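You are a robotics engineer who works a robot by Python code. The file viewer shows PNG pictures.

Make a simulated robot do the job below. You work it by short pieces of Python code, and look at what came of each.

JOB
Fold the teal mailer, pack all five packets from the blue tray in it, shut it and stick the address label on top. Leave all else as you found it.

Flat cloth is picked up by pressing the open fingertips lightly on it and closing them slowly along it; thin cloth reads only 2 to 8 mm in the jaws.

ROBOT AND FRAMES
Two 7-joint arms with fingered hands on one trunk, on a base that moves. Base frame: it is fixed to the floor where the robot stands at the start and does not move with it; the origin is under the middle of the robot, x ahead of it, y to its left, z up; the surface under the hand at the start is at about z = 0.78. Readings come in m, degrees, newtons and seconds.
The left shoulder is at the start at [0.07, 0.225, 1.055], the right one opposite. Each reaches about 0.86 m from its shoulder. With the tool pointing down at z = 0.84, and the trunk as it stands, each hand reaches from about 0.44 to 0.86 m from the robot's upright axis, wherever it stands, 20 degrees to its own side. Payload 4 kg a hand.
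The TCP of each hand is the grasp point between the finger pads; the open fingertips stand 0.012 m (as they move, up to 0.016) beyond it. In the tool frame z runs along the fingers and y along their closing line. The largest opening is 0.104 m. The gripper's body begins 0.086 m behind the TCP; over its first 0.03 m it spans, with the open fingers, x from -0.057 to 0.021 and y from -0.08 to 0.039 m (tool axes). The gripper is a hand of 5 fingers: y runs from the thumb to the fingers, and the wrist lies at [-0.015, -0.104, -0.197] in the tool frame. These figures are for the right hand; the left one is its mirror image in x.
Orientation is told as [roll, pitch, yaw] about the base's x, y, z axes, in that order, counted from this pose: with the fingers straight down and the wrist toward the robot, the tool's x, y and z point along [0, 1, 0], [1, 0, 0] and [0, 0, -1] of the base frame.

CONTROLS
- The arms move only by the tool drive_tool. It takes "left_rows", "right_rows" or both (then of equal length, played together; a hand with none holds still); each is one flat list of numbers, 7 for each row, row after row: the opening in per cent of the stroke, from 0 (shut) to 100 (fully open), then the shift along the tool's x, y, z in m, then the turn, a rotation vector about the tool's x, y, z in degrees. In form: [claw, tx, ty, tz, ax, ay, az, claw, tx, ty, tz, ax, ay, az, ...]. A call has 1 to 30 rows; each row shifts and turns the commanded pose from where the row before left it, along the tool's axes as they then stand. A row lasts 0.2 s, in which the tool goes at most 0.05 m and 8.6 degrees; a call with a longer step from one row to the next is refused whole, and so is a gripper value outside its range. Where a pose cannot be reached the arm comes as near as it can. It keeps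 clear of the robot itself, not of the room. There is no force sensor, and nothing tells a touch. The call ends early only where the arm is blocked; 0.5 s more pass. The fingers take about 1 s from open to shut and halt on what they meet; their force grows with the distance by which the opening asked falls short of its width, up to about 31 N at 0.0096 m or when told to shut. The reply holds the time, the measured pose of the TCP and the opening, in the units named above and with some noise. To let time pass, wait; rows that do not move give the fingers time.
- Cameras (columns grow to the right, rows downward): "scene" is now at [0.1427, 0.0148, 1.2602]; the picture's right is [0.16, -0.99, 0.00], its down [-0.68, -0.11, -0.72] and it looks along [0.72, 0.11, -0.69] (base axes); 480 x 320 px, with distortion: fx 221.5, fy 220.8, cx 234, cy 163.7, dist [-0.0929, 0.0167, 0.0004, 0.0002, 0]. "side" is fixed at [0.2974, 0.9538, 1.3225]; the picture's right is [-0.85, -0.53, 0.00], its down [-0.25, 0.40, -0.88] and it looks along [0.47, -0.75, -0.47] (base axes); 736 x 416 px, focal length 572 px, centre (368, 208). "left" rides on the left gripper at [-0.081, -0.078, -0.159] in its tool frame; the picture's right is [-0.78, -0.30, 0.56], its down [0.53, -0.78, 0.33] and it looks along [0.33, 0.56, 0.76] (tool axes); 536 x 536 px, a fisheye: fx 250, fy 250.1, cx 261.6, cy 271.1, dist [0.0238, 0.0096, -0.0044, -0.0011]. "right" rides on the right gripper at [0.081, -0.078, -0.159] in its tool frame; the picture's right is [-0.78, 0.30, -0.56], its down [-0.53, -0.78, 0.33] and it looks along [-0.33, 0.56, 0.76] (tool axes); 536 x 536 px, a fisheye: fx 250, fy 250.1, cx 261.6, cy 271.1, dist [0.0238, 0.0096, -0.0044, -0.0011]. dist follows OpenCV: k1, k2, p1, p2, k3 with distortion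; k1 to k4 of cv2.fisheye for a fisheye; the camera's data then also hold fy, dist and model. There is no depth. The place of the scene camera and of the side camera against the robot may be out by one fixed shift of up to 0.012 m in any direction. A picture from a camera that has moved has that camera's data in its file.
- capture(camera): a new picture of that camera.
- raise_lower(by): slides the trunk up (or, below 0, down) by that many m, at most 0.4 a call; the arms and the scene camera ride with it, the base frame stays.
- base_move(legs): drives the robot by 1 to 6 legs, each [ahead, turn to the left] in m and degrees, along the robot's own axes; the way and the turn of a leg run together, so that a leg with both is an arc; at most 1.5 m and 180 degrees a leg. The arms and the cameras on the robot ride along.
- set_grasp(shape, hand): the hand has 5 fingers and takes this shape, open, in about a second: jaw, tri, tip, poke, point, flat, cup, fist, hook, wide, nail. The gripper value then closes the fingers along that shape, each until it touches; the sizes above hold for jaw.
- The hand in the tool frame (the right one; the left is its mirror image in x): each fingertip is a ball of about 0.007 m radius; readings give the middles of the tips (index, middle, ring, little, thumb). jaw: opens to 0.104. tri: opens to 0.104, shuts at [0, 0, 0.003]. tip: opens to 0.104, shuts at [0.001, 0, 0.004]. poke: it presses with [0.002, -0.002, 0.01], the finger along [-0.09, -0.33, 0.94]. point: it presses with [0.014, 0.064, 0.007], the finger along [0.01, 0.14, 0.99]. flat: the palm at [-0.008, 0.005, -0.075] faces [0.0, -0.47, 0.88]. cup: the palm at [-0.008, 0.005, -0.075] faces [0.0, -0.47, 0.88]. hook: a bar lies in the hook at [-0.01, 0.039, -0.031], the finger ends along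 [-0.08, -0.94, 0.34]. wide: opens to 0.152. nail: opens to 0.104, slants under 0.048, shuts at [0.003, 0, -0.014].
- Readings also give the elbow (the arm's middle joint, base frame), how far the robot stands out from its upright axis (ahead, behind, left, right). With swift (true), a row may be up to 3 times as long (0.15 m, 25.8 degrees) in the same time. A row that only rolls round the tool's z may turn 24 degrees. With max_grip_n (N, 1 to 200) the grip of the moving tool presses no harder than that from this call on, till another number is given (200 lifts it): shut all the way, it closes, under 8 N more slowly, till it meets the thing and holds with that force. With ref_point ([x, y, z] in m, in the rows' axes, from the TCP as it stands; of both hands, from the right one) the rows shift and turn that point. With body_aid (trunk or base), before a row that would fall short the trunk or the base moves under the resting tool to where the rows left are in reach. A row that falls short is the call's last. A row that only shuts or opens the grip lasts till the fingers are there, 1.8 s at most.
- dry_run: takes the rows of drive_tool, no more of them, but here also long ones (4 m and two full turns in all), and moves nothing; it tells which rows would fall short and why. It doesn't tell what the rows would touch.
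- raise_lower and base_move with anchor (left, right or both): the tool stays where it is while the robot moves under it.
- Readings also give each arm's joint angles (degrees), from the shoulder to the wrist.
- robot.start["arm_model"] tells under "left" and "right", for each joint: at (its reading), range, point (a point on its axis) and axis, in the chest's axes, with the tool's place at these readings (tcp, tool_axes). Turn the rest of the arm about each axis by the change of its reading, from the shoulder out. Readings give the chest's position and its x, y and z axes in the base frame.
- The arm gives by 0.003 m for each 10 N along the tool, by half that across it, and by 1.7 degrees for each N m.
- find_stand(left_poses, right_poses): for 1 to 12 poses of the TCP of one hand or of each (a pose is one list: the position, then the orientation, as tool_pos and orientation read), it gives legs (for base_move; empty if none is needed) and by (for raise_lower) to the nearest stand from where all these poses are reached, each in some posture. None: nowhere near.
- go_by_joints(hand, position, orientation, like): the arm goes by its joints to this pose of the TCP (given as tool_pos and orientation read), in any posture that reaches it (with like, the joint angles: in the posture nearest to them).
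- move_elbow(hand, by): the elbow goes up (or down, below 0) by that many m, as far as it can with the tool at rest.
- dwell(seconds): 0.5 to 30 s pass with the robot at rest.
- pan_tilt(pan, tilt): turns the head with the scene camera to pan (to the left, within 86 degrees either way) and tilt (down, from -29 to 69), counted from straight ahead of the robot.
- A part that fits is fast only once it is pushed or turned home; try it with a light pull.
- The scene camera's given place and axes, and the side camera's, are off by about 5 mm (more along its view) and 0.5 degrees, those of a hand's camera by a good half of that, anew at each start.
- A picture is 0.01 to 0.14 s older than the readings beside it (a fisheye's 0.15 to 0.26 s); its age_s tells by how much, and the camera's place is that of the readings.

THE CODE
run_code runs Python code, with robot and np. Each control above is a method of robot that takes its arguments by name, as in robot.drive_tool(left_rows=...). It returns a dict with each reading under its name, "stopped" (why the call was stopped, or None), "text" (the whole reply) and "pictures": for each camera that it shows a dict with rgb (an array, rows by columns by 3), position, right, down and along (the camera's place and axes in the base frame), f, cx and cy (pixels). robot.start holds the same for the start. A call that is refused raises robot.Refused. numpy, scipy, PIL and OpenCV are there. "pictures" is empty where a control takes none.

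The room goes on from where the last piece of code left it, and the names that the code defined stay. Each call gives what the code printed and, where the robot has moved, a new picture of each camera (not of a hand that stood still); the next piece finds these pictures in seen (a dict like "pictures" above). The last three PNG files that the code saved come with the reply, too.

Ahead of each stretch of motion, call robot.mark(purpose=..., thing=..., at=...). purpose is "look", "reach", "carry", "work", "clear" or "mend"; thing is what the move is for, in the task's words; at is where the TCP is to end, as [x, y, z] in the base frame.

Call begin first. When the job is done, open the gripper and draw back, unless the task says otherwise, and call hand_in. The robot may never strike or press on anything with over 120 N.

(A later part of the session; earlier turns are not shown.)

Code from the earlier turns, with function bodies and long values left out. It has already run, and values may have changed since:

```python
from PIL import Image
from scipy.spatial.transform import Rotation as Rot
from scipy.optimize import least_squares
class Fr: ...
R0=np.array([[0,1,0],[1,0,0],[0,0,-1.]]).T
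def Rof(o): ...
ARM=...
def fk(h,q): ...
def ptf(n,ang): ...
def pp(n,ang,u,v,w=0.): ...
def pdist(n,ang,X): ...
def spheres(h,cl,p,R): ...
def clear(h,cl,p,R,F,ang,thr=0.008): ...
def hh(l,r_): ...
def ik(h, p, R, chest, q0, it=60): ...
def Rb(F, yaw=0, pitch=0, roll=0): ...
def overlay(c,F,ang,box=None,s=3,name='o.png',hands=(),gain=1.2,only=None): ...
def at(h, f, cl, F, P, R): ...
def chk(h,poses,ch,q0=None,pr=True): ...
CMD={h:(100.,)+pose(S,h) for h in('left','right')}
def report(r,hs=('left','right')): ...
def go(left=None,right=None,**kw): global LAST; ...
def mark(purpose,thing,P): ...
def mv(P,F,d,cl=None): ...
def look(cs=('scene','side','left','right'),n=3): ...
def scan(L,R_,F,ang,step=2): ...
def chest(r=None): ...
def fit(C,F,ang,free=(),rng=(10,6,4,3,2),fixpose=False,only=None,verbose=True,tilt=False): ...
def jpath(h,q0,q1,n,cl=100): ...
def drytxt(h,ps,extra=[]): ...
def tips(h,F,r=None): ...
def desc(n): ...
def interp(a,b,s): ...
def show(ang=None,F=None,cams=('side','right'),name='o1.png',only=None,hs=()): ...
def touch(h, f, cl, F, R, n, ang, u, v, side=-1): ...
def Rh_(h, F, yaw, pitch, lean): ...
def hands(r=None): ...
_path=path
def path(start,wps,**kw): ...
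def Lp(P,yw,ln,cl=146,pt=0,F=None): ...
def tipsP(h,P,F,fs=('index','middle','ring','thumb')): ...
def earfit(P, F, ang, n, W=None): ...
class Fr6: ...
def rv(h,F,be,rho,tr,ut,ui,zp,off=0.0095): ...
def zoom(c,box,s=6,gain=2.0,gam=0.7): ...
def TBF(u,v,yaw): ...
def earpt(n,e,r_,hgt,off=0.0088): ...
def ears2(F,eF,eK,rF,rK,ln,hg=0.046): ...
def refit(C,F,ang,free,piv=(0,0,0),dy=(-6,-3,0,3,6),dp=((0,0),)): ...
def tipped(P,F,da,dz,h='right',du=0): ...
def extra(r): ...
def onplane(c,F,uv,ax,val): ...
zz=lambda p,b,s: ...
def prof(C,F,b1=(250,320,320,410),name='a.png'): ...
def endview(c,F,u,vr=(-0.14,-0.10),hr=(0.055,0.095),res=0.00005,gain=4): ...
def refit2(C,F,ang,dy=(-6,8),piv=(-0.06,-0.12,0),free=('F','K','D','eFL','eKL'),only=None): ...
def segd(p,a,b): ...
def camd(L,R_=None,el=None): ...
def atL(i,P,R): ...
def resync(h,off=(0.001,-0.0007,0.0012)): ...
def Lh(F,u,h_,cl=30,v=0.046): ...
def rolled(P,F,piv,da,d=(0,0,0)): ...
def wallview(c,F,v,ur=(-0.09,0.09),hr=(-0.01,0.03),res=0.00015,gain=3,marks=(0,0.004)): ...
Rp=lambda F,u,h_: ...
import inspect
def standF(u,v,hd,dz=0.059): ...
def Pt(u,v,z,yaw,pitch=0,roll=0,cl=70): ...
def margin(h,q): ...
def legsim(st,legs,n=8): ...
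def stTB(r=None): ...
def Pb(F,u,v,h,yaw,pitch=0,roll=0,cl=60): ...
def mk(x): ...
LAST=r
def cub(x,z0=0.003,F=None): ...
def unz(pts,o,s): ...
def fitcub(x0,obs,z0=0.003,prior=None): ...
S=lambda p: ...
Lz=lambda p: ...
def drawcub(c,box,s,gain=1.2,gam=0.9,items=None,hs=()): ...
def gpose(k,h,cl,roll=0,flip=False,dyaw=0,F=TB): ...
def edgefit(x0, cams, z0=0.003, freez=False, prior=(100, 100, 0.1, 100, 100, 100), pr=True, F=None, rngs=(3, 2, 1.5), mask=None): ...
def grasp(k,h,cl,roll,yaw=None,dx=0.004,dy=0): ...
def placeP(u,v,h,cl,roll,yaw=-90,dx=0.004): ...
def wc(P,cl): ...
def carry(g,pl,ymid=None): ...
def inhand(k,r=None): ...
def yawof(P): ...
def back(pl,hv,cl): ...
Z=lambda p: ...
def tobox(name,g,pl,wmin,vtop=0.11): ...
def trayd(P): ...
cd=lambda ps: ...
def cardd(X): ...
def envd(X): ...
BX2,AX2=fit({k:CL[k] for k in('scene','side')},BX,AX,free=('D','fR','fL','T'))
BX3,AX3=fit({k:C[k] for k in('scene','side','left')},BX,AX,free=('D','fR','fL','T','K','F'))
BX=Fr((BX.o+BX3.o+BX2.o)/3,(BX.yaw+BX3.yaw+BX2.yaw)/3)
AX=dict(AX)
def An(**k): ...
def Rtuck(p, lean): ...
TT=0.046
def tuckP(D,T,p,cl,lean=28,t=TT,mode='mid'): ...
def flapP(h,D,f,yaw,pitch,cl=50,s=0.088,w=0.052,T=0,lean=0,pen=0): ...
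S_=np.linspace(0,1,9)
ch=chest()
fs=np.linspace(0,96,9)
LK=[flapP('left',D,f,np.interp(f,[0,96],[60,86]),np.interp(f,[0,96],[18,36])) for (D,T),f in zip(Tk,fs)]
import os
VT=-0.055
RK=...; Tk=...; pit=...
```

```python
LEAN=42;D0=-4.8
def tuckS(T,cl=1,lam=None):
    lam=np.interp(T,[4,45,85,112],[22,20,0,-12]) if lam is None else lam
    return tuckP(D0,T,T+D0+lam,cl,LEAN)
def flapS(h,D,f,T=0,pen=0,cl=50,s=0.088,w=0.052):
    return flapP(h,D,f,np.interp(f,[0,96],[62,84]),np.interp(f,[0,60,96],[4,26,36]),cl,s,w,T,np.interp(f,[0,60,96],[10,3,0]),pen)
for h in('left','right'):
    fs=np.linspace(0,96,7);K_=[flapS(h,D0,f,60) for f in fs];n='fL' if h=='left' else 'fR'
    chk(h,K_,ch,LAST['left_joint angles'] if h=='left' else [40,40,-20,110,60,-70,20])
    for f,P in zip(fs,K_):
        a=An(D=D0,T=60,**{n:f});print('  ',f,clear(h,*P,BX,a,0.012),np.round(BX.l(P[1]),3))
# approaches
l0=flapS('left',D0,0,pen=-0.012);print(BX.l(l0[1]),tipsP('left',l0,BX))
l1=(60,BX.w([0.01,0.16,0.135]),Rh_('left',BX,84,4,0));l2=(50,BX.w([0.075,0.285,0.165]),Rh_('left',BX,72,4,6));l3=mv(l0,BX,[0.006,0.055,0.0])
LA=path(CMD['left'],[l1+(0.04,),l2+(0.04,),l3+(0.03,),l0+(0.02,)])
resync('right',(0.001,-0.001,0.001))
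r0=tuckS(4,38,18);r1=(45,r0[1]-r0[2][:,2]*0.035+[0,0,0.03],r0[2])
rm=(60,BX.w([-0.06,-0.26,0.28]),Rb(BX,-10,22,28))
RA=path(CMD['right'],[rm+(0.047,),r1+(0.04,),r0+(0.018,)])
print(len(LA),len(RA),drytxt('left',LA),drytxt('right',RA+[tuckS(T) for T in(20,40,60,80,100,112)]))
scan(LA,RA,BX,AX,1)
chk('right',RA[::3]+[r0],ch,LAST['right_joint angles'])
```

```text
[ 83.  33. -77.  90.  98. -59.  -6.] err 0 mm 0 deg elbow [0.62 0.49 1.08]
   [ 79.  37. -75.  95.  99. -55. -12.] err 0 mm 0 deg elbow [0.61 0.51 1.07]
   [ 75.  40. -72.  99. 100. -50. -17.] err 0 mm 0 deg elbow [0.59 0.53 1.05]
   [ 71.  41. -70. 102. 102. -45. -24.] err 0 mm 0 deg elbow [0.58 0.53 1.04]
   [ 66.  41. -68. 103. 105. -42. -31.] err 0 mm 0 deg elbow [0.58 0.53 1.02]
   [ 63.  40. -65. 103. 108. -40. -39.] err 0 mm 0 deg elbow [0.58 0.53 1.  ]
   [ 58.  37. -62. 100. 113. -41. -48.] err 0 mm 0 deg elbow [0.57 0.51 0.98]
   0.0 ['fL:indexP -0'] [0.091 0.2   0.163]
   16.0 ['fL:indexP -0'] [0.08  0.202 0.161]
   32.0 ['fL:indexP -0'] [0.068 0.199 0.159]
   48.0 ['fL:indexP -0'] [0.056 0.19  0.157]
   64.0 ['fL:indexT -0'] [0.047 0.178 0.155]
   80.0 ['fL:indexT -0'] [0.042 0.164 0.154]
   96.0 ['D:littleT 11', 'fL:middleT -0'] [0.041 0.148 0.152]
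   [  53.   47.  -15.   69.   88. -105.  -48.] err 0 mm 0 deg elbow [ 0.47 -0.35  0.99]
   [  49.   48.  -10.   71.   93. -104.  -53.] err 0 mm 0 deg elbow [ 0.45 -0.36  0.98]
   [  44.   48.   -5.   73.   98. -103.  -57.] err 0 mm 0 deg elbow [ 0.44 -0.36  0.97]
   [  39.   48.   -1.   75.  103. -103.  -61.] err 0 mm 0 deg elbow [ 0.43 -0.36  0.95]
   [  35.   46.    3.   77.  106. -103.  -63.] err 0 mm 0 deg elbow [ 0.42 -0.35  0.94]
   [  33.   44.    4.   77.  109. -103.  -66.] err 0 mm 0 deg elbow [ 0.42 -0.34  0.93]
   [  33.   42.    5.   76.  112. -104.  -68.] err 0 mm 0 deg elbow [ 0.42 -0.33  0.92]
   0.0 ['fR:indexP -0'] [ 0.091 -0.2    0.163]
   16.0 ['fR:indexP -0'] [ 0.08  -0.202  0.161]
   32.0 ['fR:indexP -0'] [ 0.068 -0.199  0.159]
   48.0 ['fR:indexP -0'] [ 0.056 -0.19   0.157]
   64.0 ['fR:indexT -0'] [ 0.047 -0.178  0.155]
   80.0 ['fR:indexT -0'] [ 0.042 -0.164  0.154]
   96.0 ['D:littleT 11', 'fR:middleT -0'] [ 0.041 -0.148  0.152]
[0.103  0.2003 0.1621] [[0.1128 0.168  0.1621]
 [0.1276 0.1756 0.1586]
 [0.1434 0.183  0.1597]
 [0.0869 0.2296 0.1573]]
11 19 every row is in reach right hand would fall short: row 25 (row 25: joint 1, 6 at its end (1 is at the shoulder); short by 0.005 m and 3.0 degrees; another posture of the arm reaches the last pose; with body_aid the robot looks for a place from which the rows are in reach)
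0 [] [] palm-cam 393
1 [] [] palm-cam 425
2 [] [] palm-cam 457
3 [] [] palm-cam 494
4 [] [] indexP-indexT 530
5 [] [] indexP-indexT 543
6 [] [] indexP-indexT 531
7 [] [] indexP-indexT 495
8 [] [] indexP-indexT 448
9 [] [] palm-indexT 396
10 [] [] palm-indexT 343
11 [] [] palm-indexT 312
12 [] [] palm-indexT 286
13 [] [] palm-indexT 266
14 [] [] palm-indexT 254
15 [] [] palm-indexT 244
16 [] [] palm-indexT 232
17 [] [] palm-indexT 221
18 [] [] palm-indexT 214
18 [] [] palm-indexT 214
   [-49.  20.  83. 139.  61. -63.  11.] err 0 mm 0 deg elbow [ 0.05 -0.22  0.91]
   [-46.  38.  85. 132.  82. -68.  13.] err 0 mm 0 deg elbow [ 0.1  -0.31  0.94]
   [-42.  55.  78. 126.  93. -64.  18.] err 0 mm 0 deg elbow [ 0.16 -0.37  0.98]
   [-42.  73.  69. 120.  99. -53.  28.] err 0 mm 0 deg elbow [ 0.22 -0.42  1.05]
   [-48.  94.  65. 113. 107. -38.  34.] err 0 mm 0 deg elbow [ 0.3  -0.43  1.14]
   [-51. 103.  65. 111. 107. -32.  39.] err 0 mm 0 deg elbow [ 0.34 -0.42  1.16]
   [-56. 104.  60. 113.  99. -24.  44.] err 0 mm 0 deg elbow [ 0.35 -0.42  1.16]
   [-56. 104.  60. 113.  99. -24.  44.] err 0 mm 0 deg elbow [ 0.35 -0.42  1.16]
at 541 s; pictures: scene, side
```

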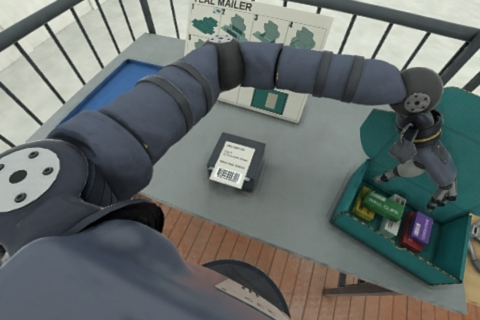

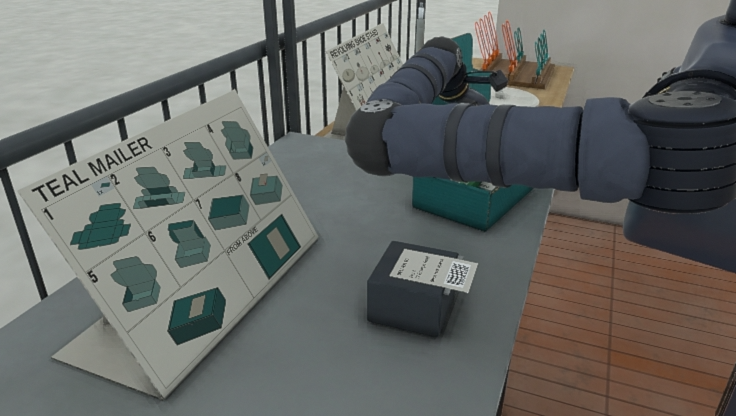

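```python
rs=(80,BX.w([0.035,-0.135,0.345]),Rtuck(22,38))
qs,ep,er,el=ik('right',rs[1],rs[2],ch,[45,38,0,112,62,-85,40]);print(np.round(qs),ep,er,el)
J=jpath('right',LAST['right_joint angles'],qs,12,80)
for P in J: print(np.round(BX.l(P[1]),3),clear('right',*P,BX,AX,0.06),hh(CMD['left'],P))
r0=tuckS(4,40,18);r1=(55,r0[1]-r0[2][:,2]*0.03+[0,0,0.022],r0[2])
RA=path(rs,[r1+(0.03,),r0+(0.016,)]);scan(None,RA,BX,AX,1)
chk('right',RA+[tuckS(T) for T in(20,40,60,80,100,112)],ch,qs)
```

```text
[ 37.  43.  21. 117.  76. -92.  31.] 0.00014052214971699146 5.916099075114563e-05 [ 0.4309 -0.3415  0.9366]
[-0.215 -0.383  0.127] [] indexP-cam 346
[-0.17  -0.361  0.126] [] palm-cam 329
[-0.128 -0.336  0.132] [] palm-cam 312
[-0.089 -0.309  0.145] [] indexM-thumbT 278
[-0.055 -0.282  0.164] [] indexM-thumbT 242
[-0.026 -0.254  0.187] [] indexM-thumbT 213
[-0.004 -0.228  0.212] [] indexP-thumbT 190
[ 0.014 -0.204  0.239] ['fR:middleT 56'] indexP-thumbT 174
[ 0.025 -0.182  0.267] [] indexP-thumbT 168
[ 0.032 -0.163  0.294] ['T:indexT 49'] palm-thumbT 164
[ 0.035 -0.147  0.32 ] ['T:indexT 48'] palm-thumbT 166
[ 0.035 -0.135  0.345] ['T:middleT 56'] palm-thumbT 174
0  [] palm-thumbT 156
1  [] palm-thumbT 142
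2  [] palm-thumbT 132
3  [] palm-thumbT 120
4  [] palm-thumbT 106
5  [] littleP-thumbT 92
5  [] littleP-thumbT 92
   [ 41.  40.  14. 114.  73. -91.  34.] err 0 mm 0 deg elbow [ 0.45 -0.33  0.94]
   [ 43.  38.   9. 111.  70. -89.  35.] err 0 mm 0 deg elbow [ 0.47 -0.32  0.94]
   [ 43.  36.   7. 111.  69. -88.  35.] err 0 mm 0 deg elbow [ 0.47 -0.31  0.94]
   [ 42.  35.   7. 112.  67. -87.  35.] err 0 mm 0 deg elbow [ 0.47 -0.31  0.93]
   [ 40.  34.   6. 113.  66. -85.  35.] err 0 mm 0 deg elbow [ 0.46 -0.3   0.92]
   [ 37.  34.   7. 113.  65. -84.  34.] err 0 mm 0 deg elbow [ 0.46 -0.3   0.91]
   [ 24.  28.  15. 122.  65. -69.  18.] err 0 mm 0 deg elbow [ 0.41 -0.27  0.86]
   [ 13.  18.  22. 124.  74. -55.  -8.] err 0 mm 0 deg elbow [ 0.37 -0.22  0.82]
   [  9.  10.  26. 123.  87. -53. -32.] err 0 mm 0 deg elbow [ 0.35 -0.17  0.8 ]
   [  8.   2.  29. 119.  99. -57. -53.] err 0 mm 0 deg elbow [ 0.35 -0.13  0.79]
   [  9.  -4.  33. 111. 110. -65. -73.] err 0 mm 0 deg elbow [ 0.36 -0.1   0.79]
   [ 11.  -6.  34. 106. 116. -71. -83.] err 0 mm 0 deg elbow [ 0.37 -0.08  0.79]
at 541 s; pictures: none, as the robot has not moved
```

```python
def orient(R):
    # inverse of Rof
    return least_squares(lambda o:Rot.from_matrix(Rof(o).T@R).as_rotvec(),Rot.from_matrix(R@R0.T).as_euler('xyz',degrees=True)).x
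print(orient(rs[2]),np.abs(Rof(orient(rs[2]))-rs[2]).max())
robot.mark(purpose='look',thing='teal mailer',at=[float(x) for x in CMD['left'][1]])
r=robot.pan_tilt(pan=-12,tilt=46);LAST=r
mark('reach','teal mailer: tuck of the lid',r0)
r=robot.go_by_joints(hand='right',position=[float(x) for x in rs[1]],orientation=[float(x) for x in orient(rs[2])],like=[float(x) for x in qs]);LAST=r
CMD['right']=rs;print(r['stopped']);report(r)
C=look(n=4)
BX4,AX4=fit(C,BX,AX,free=('D','fR','fL','T'))
print(BX.l(BX4.o),BX4.yaw-BX.yaw)
show(AX4,BX4,('scene','right'))
```

```text
[ 38.     -22.      -4.3749] 3.3306690738754696e-16
None
left pos [ 0.6927 -0.0435  0.9056] err mm [1.  0.1 3.3] rot 0.4 w 0.0969 q [ 81.  12. -82.  89.  92. -57. -16.] elb [0.6482, 0.3664, 1.0683]
right pos [ 0.7085 -0.2207  1.1266] err mm [-1.2  0.3 -1.2] rot 0.3 w 0.0838 q [ 40.  98. -24. 117. 116. -33.  24.] elb [0.256, -0.4278, 1.1593]
fit [ 0.6857 -0.0851  0.7828] yaw -5.0 {'D': np.float64(-5.4), 'fR': np.float64(8.5), 'fL': np.float64(0.7), 'T': np.float64(3.2)} med res 0.21 {'scene': 404, 'side': 93, 'left': 338, 'right': 348}
[ 0.0007 -0.0013  0.    ] -0.6279440666002092
at 546 s; pictures: scene, right, side, o1.png
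```

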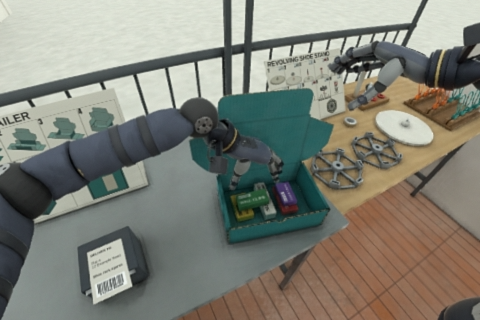

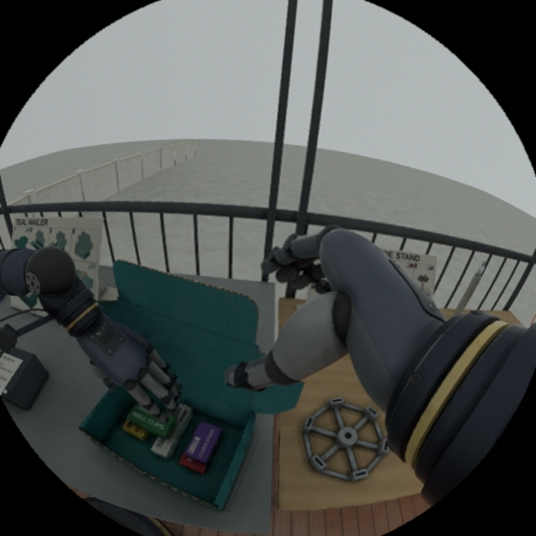

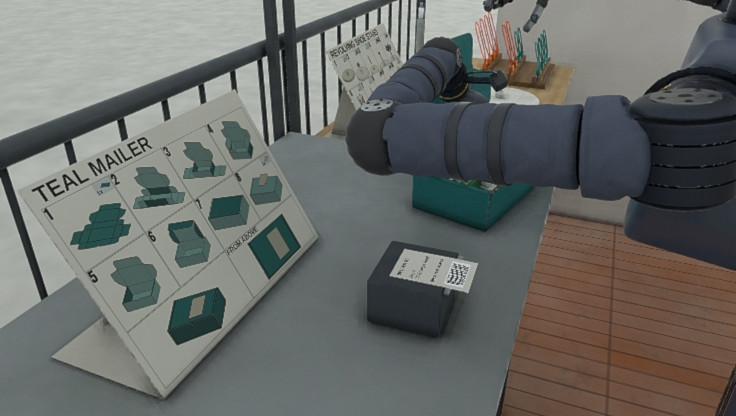

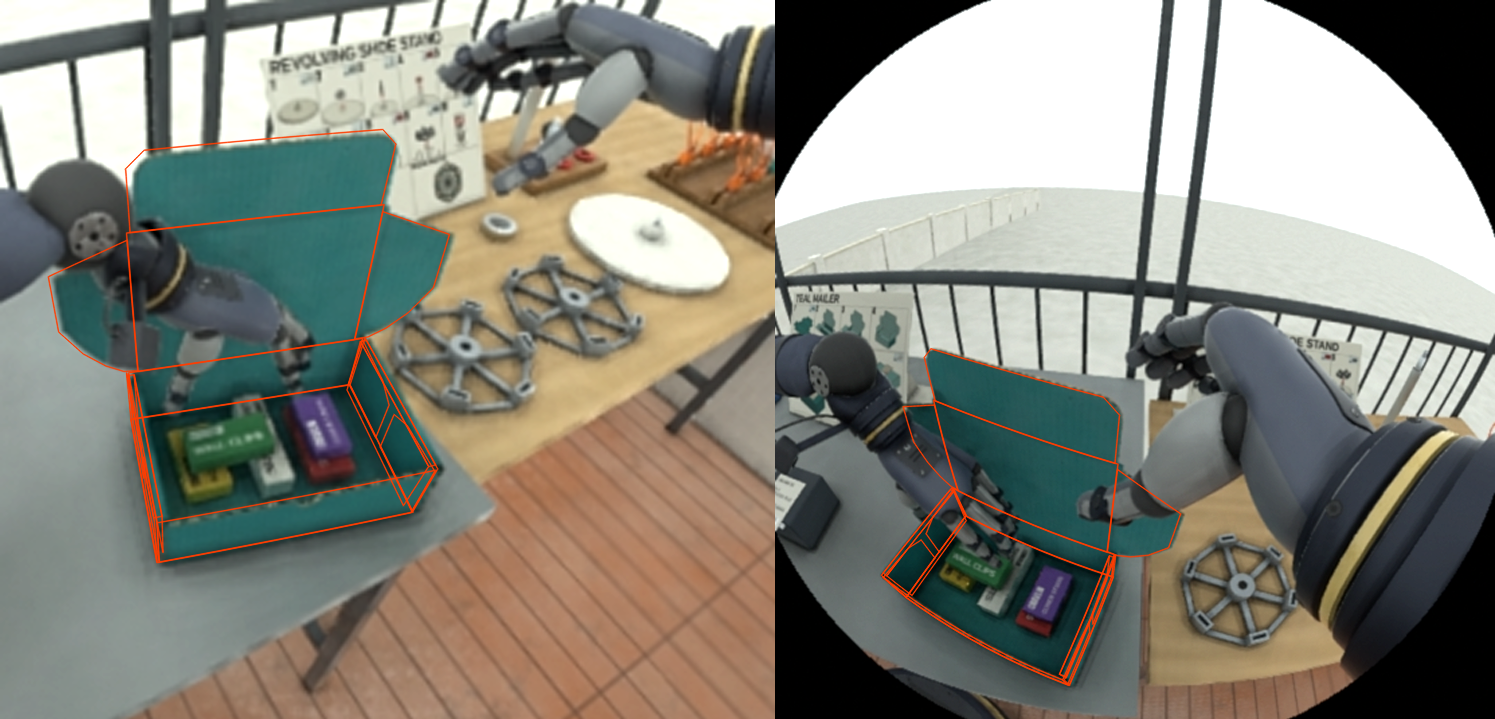

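```python
BX=Fr((BX.o+BX4.o)/2,(BX.yaw+BX4.yaw)/2);D0=-5.0
ch=chest()
r0=tuckS(4,40,18);r1=(55,r0[1]-r0[2][:,2]*0.03+[0,0,0.022],r0[2])
RA=path(CMD['right'],[r1+(0.03,),r0+(0.016,)])
TS=[tuckS(T) for T in np.linspace(10,112,16)]
print(drytxt('right',RA+TS))
chk('right',RA[::2]+TS[::2]+TS[-1:],ch,LAST['right_joint angles'])
```

```text
every row is in reach
   [ 50.  82. -27. 114.  99. -46.  37.] err 0 mm 0 deg elbow [ 0.32 -0.43  1.1 ]
   [ 55.  72. -31. 111.  90. -50.  43.] err 0 mm 0 deg elbow [ 0.37 -0.42  1.07]
   [ 53.  70. -33. 113.  86. -47.  45.] err 0 mm 0 deg elbow [ 0.37 -0.42  1.06]
   [ 44.  75. -33. 118.  79. -30.  45.] err 0 mm 0 deg elbow [ 0.34 -0.42  1.06]
   [ 25.  78. -22. 123.  61. -14.  52.] err 0 mm 0 deg elbow [ 0.31 -0.43  1.06]
   [  4.  69.  -4. 124.  51.  -5.  45.] err 0 mm 0 deg elbow [ 0.29 -0.41  1.  ]
   [ -3.  64.  -2. 124.  45.   5.  39.] err 0 mm 0 deg elbow [ 0.28 -0.4   0.97]
   [ -5.  61.  -3. 122.  41.  14.  36.] err 0 mm 0 deg elbow [ 0.27 -0.39  0.96]
   [ -6.  59.  -6. 119.  37.  23.  33.] err 0 mm 0 deg elbow [ 0.27 -0.38  0.94]
   [ -4.  56.  -9. 115.  32.  32.  31.] err 0 mm 0 deg elbow [ 0.28 -0.37  0.93]
   [ -1.  52. -13. 109.  27.  42.  29.] err 0 mm 0 deg elbow [ 0.29 -0.36  0.91]
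   [  1.  51. -15. 105.  24.  46.  28.] err 0 mm 0 deg elbow [ 0.29 -0.35  0.91]
at 546 s; pictures: scene, side
```

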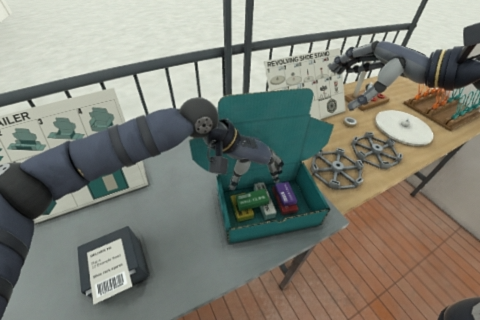

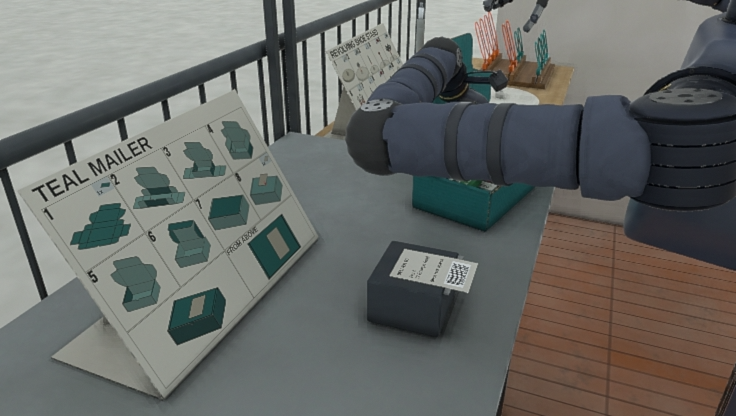

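```python
mark('reach','teal mailer: tuck and left flap of the lid',r0)
r=robot.move_elbow(hand='right',by=-0.2);LAST=r;print(r['stopped']);report(r,('right',))
l0=flapS('left',D0,0,pen=-0.010)
l1=(60,BX.w([0.01,0.16,0.135]),Rh_('left',BX,84,4,0));l2=(50,BX.w([0.075,0.285,0.165]),Rh_('left',BX,72,4,6));l3=mv(l0,BX,[0.008,0.055,0.0])
LA=path(CMD['left'],[l1+(0.04,),l2+(0.04,),l3+(0.03,),l0+(0.02,)])
RA=_path(CMD['right'],[r1+(0.03,),r0+(0.016,)],n=len(LA))
print(drytxt('right',RA+TS),drytxt('left',LA))
q,_=chk('right',RA[::3]+TS[::3]+TS[-1:],chest(),LAST['right_joint angles'])
scan(LA,RA,BX,AX,1)
```

```text
None
right pos [ 0.7085 -0.2205  1.1267] err mm [-1.2  0.5 -1.1] rot 0.2 w 0.0838 q [ 77.  93. -56. 117. 109. -39.  29.] elb [0.2701, -0.433, 1.128]
every row is in reach every row is in reach
   [ 77.  89. -57. 115. 105. -41.  33.] err 0 mm 0 deg elbow [ 0.29 -0.43  1.12]
   [ 78.  79. -58. 111.  99. -43.  40.] err 0 mm 0 deg elbow [ 0.35 -0.43  1.11]
   [ 77.  77. -60. 112.  94. -41.  44.] err 0 mm 0 deg elbow [ 0.36 -0.43  1.1 ]
   [ 75.  76. -62. 113.  90. -37.  46.] err 0 mm 0 deg elbow [ 0.36 -0.42  1.1 ]
   [ 70.  80. -63. 118.  81. -23.  48.] err 0 mm 0 deg elbow [ 0.34 -0.43  1.1 ]
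   [ 79.  86. -85. 124. 132.   9. -18.] err 0 mm 0 deg elbow [ 0.31 -0.43  1.11]
   [ 73.  86. -91. 124.  90.  30.   6.] err 0 mm 0 deg elbow [ 0.31 -0.43  1.1 ]
   [ 68.  84. -94. 121.  81.  45.   5.] err 0 mm 0 deg elbow [ 0.32 -0.43  1.09]
   [ 64.  79. -97. 115.  73.  59.   2.] err 0 mm 0 deg elbow [ 0.34 -0.43  1.08]
   [ 61.  72. -97. 106.  66.  72.  -1.] err 0 mm 0 deg elbow [ 0.37 -0.42  1.05]
   [ 61.  72. -97. 106.  66.  72.  -1.] err 0 mm 0 deg elbow [ 0.37 -0.42  1.05]
0 [] [] palm-thumbT 193
1 [] [] palm-thumbT 213
2 [] [] palm-thumbT 233
3 [] [] palm-thumbT 257
4 [] [] palm-thumbT 286
5 [] [] palm-thumbT 309
6 [] [] palm-thumbT 310
7 [] [] palm-indexT 284
8 [] [] palm-indexT 259
9 [] [] palm-indexT 235
10 [] [] palm-indexT 214
10 [] [] palm-indexT 214
at 550 s; pictures: scene, side
```

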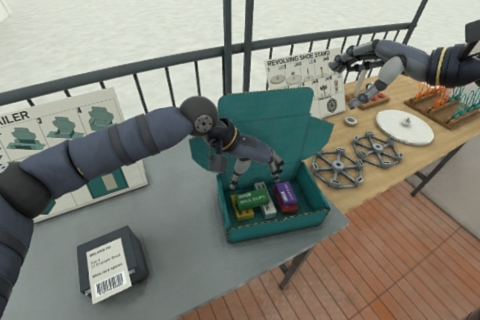

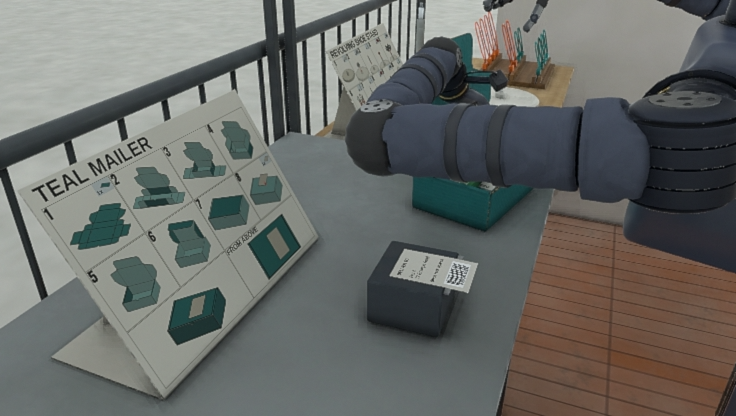

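```python
def selfm(h,P,q0,ch,dzs):
    pl=ch.l(P[1]);Rl=ch.R.T@P[2];q=np.array(q0,float);m=ARM[h];out=[]
    for z in dzs:
        def f(q):
            pp_,RR,pts,_=fk(h,q);return np.r_[(pp_-pl)*1000,Rot.from_matrix(RR@Rl.T).as_rotvec()*150,(ch.w(pts[3])[2]-z)*300]
        s=least_squares(f,q,bounds=(m['rng'][:,0],m['rng'][:,1]));q=s.x;print('z %.2f'%z,np.round(q),'res %.1f'%np.linalg.norm(s.fun),np.round(ch.w(fk(h,q)[2][3]),3))
    return q
ch=chest();q=selfm('right',CMD['right'],LAST['right_joint angles'],ch,np.arange(1.13,0.92,-0.02))
print(ARM['right']['pt'],ARM['right']['ax'],ARM['right']['at'])
print(LAST['text'][:300])
```

```text
z 1.13 [ 67.  94. -47. 117. 110. -38.  28.] res 0.0 [ 0.266 -0.431  1.13 ]
z 1.11 [ 141.   93. -118.  117.  106.  -42.   30.] res 0.0 [ 0.274 -0.432  1.11 ]
z 1.09 [ 170.   95. -145.  117.  103.  -45.   31.] res 1.6 [ 0.279 -0.432  1.094]
z 1.07 [ 170.   97. -145.  118.  102.  -45.   32.] res 6.2 [ 0.277 -0.431  1.086]
z 1.05 [ 170.   98. -145.  118.  101.  -45.   32.] res 10.8 [ 0.276 -0.43   1.078]
z 1.03 [ 170.  100. -144.  119.  100.  -45.   32.] res 15.4 [ 0.275 -0.429  1.07 ]
z 1.01 [ 170.  101. -144.  120.   99.  -45.   32.] res 20.1 [ 0.273 -0.428  1.062]
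z 0.99 [ 170.  102. -143.  120.   98.  -46.   33.] res 24.7 [ 0.272 -0.426  1.054]
z 0.97 [ 170.  104. -143.  121.   97.  -46.   33.] res 29.4 [ 0.271 -0.425  1.046]
z 0.95 [ 170.  105. -143.  122.   96.  -46.   33.] res 34.1 [ 0.269 -0.423  1.039]
z 0.93 [ 170.  107. -143.  122.   95.  -46.   33.] res 38.7 [ 0.268 -0.421  1.031]
[[ 0.0698 -0.1551  0.0001]
 [ 0.0698 -0.2251  0.0001]
 [ 0.1632 -0.2572 -0.0071]
 [ 0.3873 -0.3164 -0.0129]
 [ 0.4369 -0.2459  0.0402]
 [ 0.5021 -0.0824  0.1562]
 [ 0.5351 -0.0825  0.1123]] [[ 0.     -1.     -0.0001]
 [-0.0767  0.0001 -0.9971]
 [ 0.9434 -0.3235 -0.0727]
 [-0.1217 -0.5417  0.8317]
 [ 0.3093  0.7755  0.5503]
 [ 0.6404 -0.5977  0.4823]
 [ 0.6013 -0.0004 -0.799 ]] [  85.59   18.87  -55.09   89.94   49.68 -104.72   53.31]
time: 549.8
left_tool_pos: [0.6929, -0.0437, 0.906]
left_orientation: [-0.3, -3.2, -94.7]
left_width: 0.0969
left_shape: jaw
left_fingertips: [[-0.0062, 0.053, 0.0049], [0.0123, 0.0563, 0.0047], [0.0275, 0.058, -0.001], [0.043, 0.0569, -0.018], [-0.0001, -0.0571, 0.0028]]
left_joint angles: [81.1, 1
at 550 s; pictures: none, as the robot has not moved
```

```python
mark('reach','teal mailer: tuck and left flap of the lid',r0)
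r=go(left=LA,right=RA)
q=selfm('right',CMD['right'],LAST['right_joint angles'],chest(),np.arange(1.08,0.90,-0.04))
C=look(n=3)
BX4,AX4=fit(C,BX,AX,free=('D','fR','fL','T'))
print(BX.l(BX4.o),BX4.yaw-BX.yaw)
show(AX4,BX4,('left','right'),hs=hands())
```

```text
t 552.4 rows 11
left pos [0.8055 0.1043 0.9459] err mm [ 2.3 -2.6  0.9] rot 0.3 w 0.0528 q [ 83.  31. -77.  86. 100. -60. -10.] elb [0.6227, 0.4819, 1.0841]
right pos [ 0.7773 -0.1493  1.0666] err mm [-0.6  0.2 -0.3] rot 0.2 w 0.0414 q [ 72.  76. -60. 113.  89. -36.  46.] elb [0.3587, -0.4223, 1.0964]
z 1.08 [ 62.  74. -49. 113.  87. -39.  46.] res 0.0 [ 0.364 -0.421  1.08 ]
z 1.04 [ 47.  68. -28. 113.  83. -48.  45.] res 0.0 [ 0.375 -0.412  1.04 ]
z 1.00 [ 40.  61. -16. 113.  79. -56.  43.] res 0.0 [ 0.391 -0.394  1.   ]
z 0.96 [ 37.  51.  -6. 113.  74. -66.  40.] res 0.0 [ 0.411 -0.366  0.96 ]
z 0.92 [ 36.  39.   3. 113.  68. -79.  36.] res 0.0 [ 0.442 -0.319  0.92 ]
fit [ 0.6842 -0.0857  0.7828] yaw -4.6 {'D': np.float64(-4.5), 'fR': np.float64(7.4), 'fL': np.float64(-0.5), 'T': np.float64(1.1)} med res 0.25 {'scene': 455, 'side': 117, 'left': 534, 'right': 384}
[-0.0011 -0.0014  0.    ] 0.0880347021679242
at 552 s; pictures: scene, right, left, side, o1.png
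```

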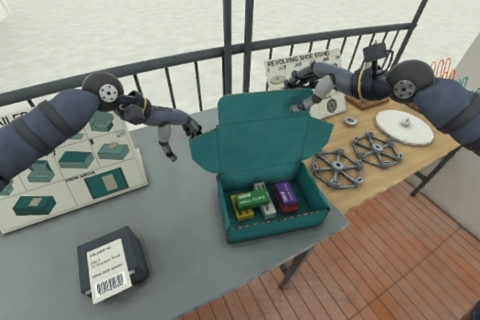

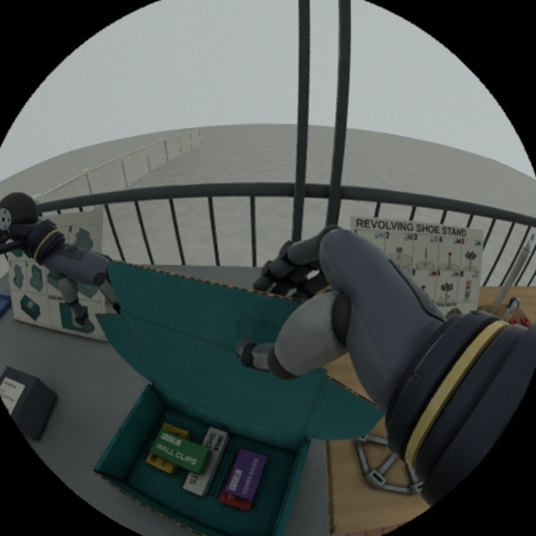

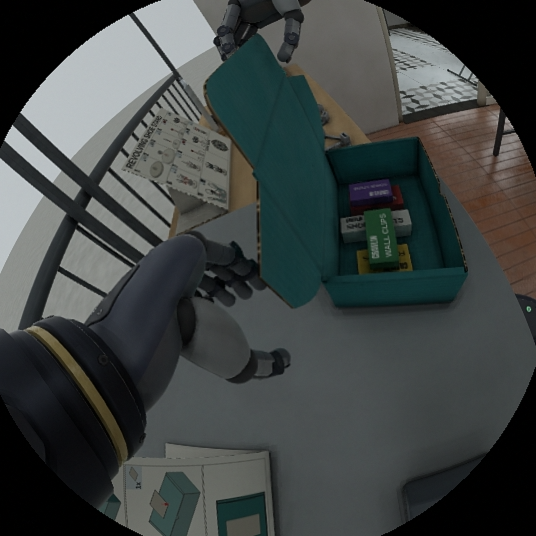

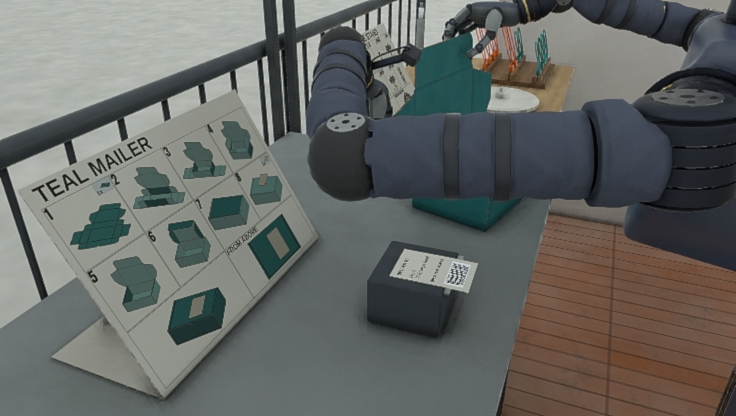

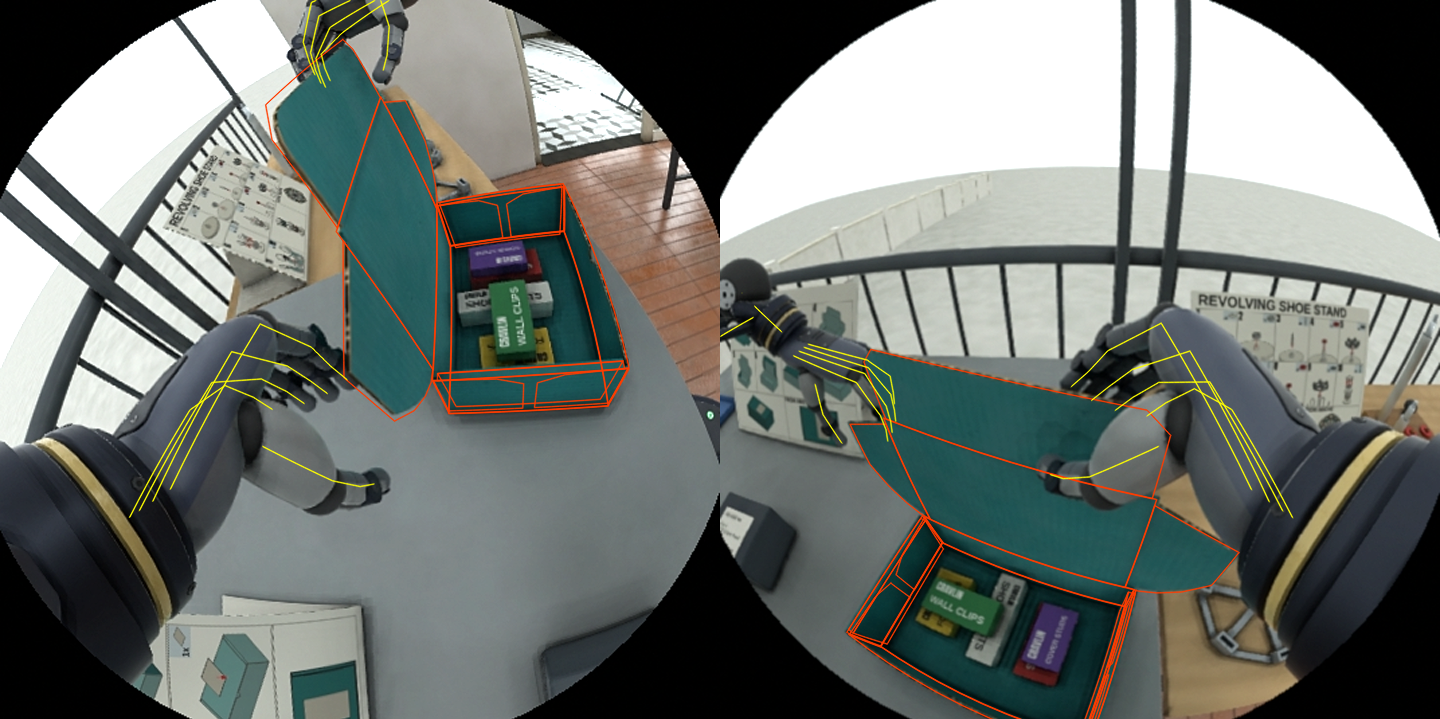

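```python
mark('work','teal mailer: crease the tuck and fold the left flap',tuckS(112))
r=robot.move_elbow(hand='right',by=-0.16);LAST=r;print(r['stopped']);report(r,('right',))
D0=-4.8
ease=lambda n:(lambda x:x*x*(3-2*x)*0.5+x*0.5)(np.linspace(0,1,n+1)[1:])
CL_=[tuckS(3,c,l) for c,l in((28,19),(16,20),(6,21),(1,22),(1,22))]
LL_=[interp(CMD['left'],flapS('left',D0,0,pen=-0.002),s) for s in(0.2,0.4,0.6,0.8,1)]
Ts=3+47*ease(9);fs=45*ease(9)
RS=CL_+[tuckS(T) for T in Ts];LS=LL_+[flapS('left',D0,f,T) for f,T in zip(fs,Ts)]
print(drytxt('right',RS),drytxt('left',LS))
r=go(left=LS,right=RS)
C=look(n=2)
BX5,AX5=fit(C,BX,An(D=D0,T=50,fL=45),free=('D','fR','fL','T'))
print(BX.l(BX5.o),BX5.yaw-BX.yaw)
show(AX5,BX5,('left','scene'))
```

```text
None
right pos [ 0.7774 -0.149   1.0662] err mm [-0.5  0.5 -0.7] rot 0.1 w 0.0414 q [ 36.  45.  -2. 113.  71. -72.  38.] elb [0.4254, -0.3455, 0.9387]
every row is in reach every row is in reach
t 557.7 rows 14
left pos [0.7594 0.1026 0.9405] err mm [ 0.6 -0.2  0.1] rot 0.5 w 0.0523 q [ 73.  41. -72. 101. 103. -46. -23.] elb [0.5891, 0.528, 1.043]
right pos [ 0.7413 -0.147   1.0553] err mm [-1.1 -0.4  3.3] rot 0.3 w 0.0001 q [  4.  30.  16. 124.  88. -34. -18.] elb [0.3156, -0.2765, 0.835]
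fit [ 0.6911 -0.0892  0.7828] yaw -1.4 {'D': np.float64(1.6), 'fR': np.float64(-2.1), 'fL': np.float64(23.7), 'T': np.float64(38.4)} med res 0.24 {'scene': 430, 'side': 94, 'left': 459, 'right': 193}
[ 0.0061 -0.0044  0.    ] 3.300310614363338
at 558 s; pictures: scene, right, left, side, o1.png
```

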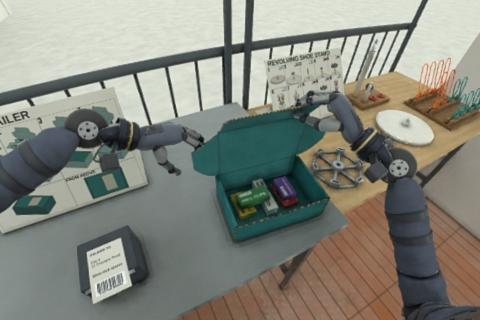

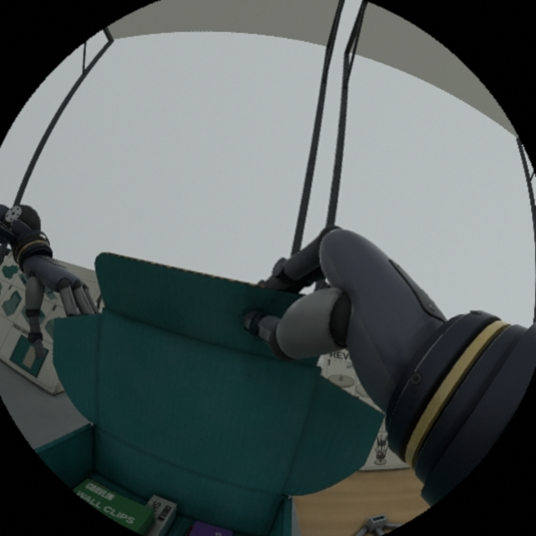

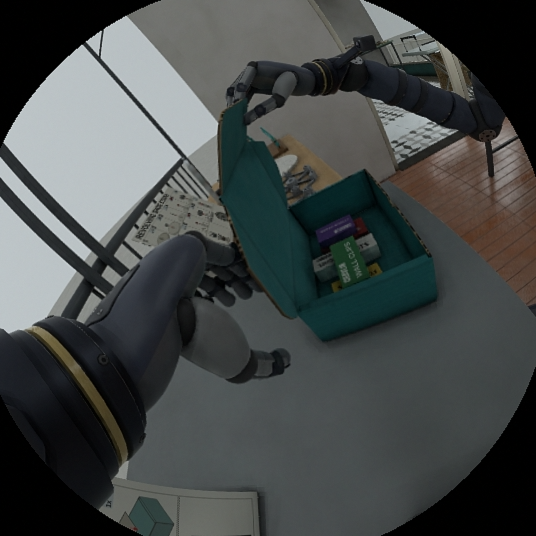

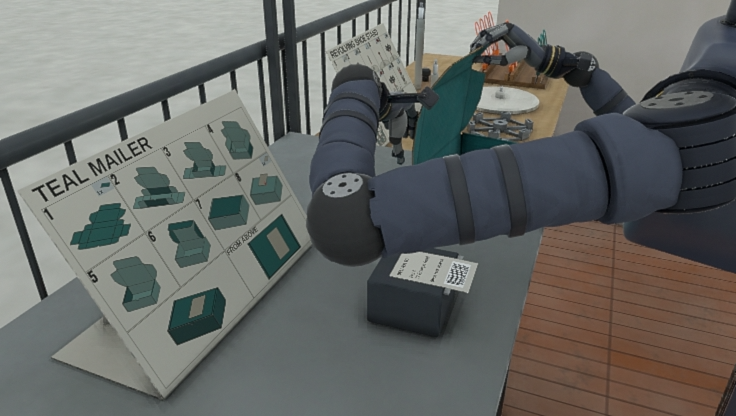

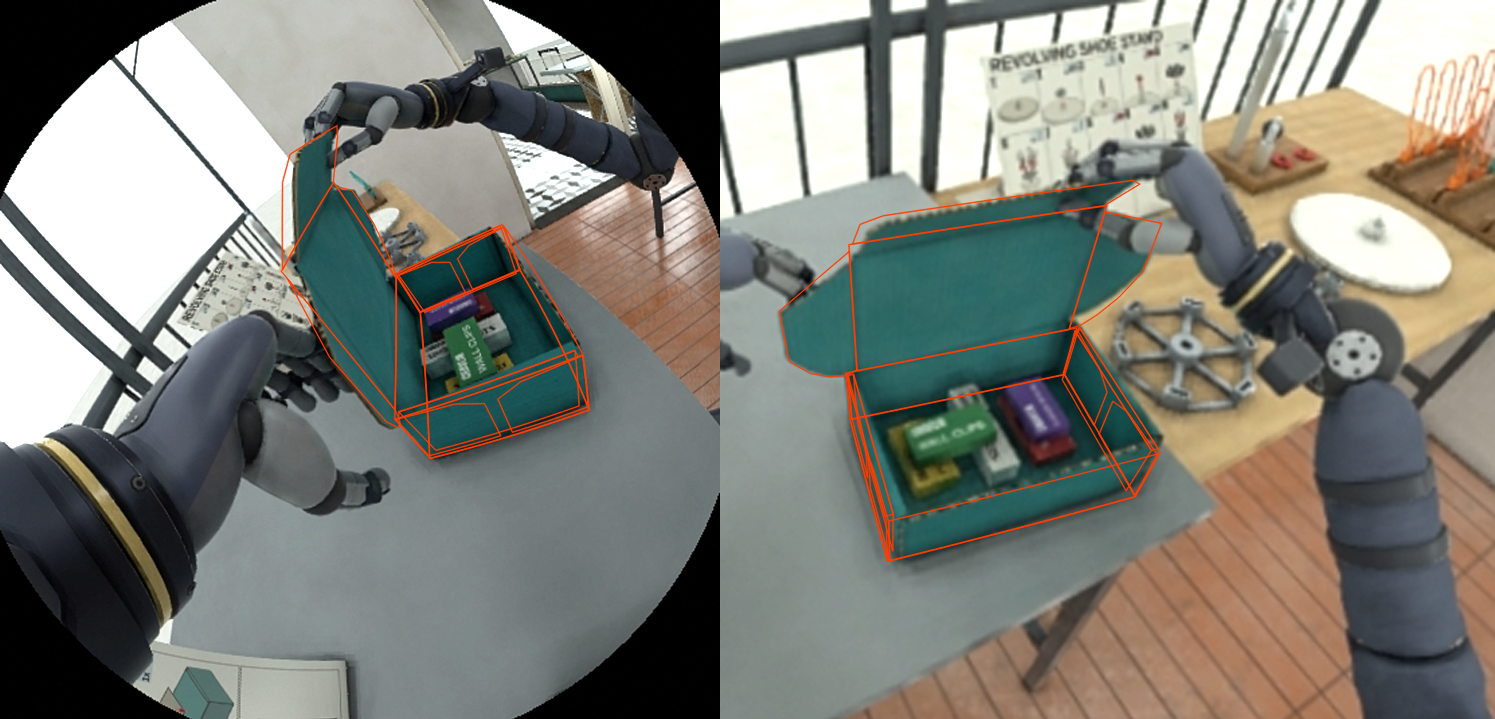

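```python
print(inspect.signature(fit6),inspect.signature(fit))
C=look(n=4)
BX5,AX5=refit2(C,BX5,AX5,dy=(-2,5),piv=(0.06,-0.055,0),free=('D','fR','fL','T'))
BX5,AX5=fit(C,BX5,AX5,free=('D','fR','fL','T','K'))
print(BX.l(BX5.o),BX5.yaw-BX.yaw)
try: print(fit6(C,BX5,AX5,free=('D','fR','fL','T')))
except Exception as e: print(e)
a=overlay(C['left'],BX5,AX5,(190,50,470,370),3,None,hands(),1.6);b=overlay(C['right'],BX5,AX5,(0,216,400,536),3,None,hands(),2.0)
Image.fromarray(np.hstack([a,b])).save('a1.png')
Image.fromarray(overlay(C['scene'],BX5,AX5,(160,70,370,260),5,None,(),1.2)).save('a2.png')
print(tips('right',BX5),tips('left',BX5))
```

```text
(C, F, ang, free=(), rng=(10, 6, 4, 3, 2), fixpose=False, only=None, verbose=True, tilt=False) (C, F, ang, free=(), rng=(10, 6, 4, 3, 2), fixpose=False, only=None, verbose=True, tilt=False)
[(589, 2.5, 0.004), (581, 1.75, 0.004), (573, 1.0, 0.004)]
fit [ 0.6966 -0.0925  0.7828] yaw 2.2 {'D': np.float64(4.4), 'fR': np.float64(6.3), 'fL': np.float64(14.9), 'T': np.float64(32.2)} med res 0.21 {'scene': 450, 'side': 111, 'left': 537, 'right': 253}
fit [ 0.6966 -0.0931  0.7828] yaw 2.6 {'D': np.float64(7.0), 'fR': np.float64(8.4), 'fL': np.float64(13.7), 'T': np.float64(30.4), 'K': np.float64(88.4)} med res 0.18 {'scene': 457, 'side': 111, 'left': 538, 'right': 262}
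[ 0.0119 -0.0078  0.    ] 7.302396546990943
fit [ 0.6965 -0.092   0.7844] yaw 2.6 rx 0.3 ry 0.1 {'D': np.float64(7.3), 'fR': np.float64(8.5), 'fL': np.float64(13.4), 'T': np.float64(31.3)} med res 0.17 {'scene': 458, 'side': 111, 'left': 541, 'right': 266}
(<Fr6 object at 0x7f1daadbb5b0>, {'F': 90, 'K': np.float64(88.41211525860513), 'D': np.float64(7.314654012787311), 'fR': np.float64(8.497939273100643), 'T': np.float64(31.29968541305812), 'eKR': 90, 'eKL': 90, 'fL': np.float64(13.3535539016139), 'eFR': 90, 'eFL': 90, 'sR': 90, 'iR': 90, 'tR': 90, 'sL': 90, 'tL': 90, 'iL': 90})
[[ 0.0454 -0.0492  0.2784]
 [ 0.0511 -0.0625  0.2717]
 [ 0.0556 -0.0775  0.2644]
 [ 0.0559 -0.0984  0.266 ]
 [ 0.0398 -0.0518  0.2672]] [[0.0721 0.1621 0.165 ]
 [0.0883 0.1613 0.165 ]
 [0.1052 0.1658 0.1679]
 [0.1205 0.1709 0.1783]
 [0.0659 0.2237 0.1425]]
at 558 s; pictures: a2.png
```

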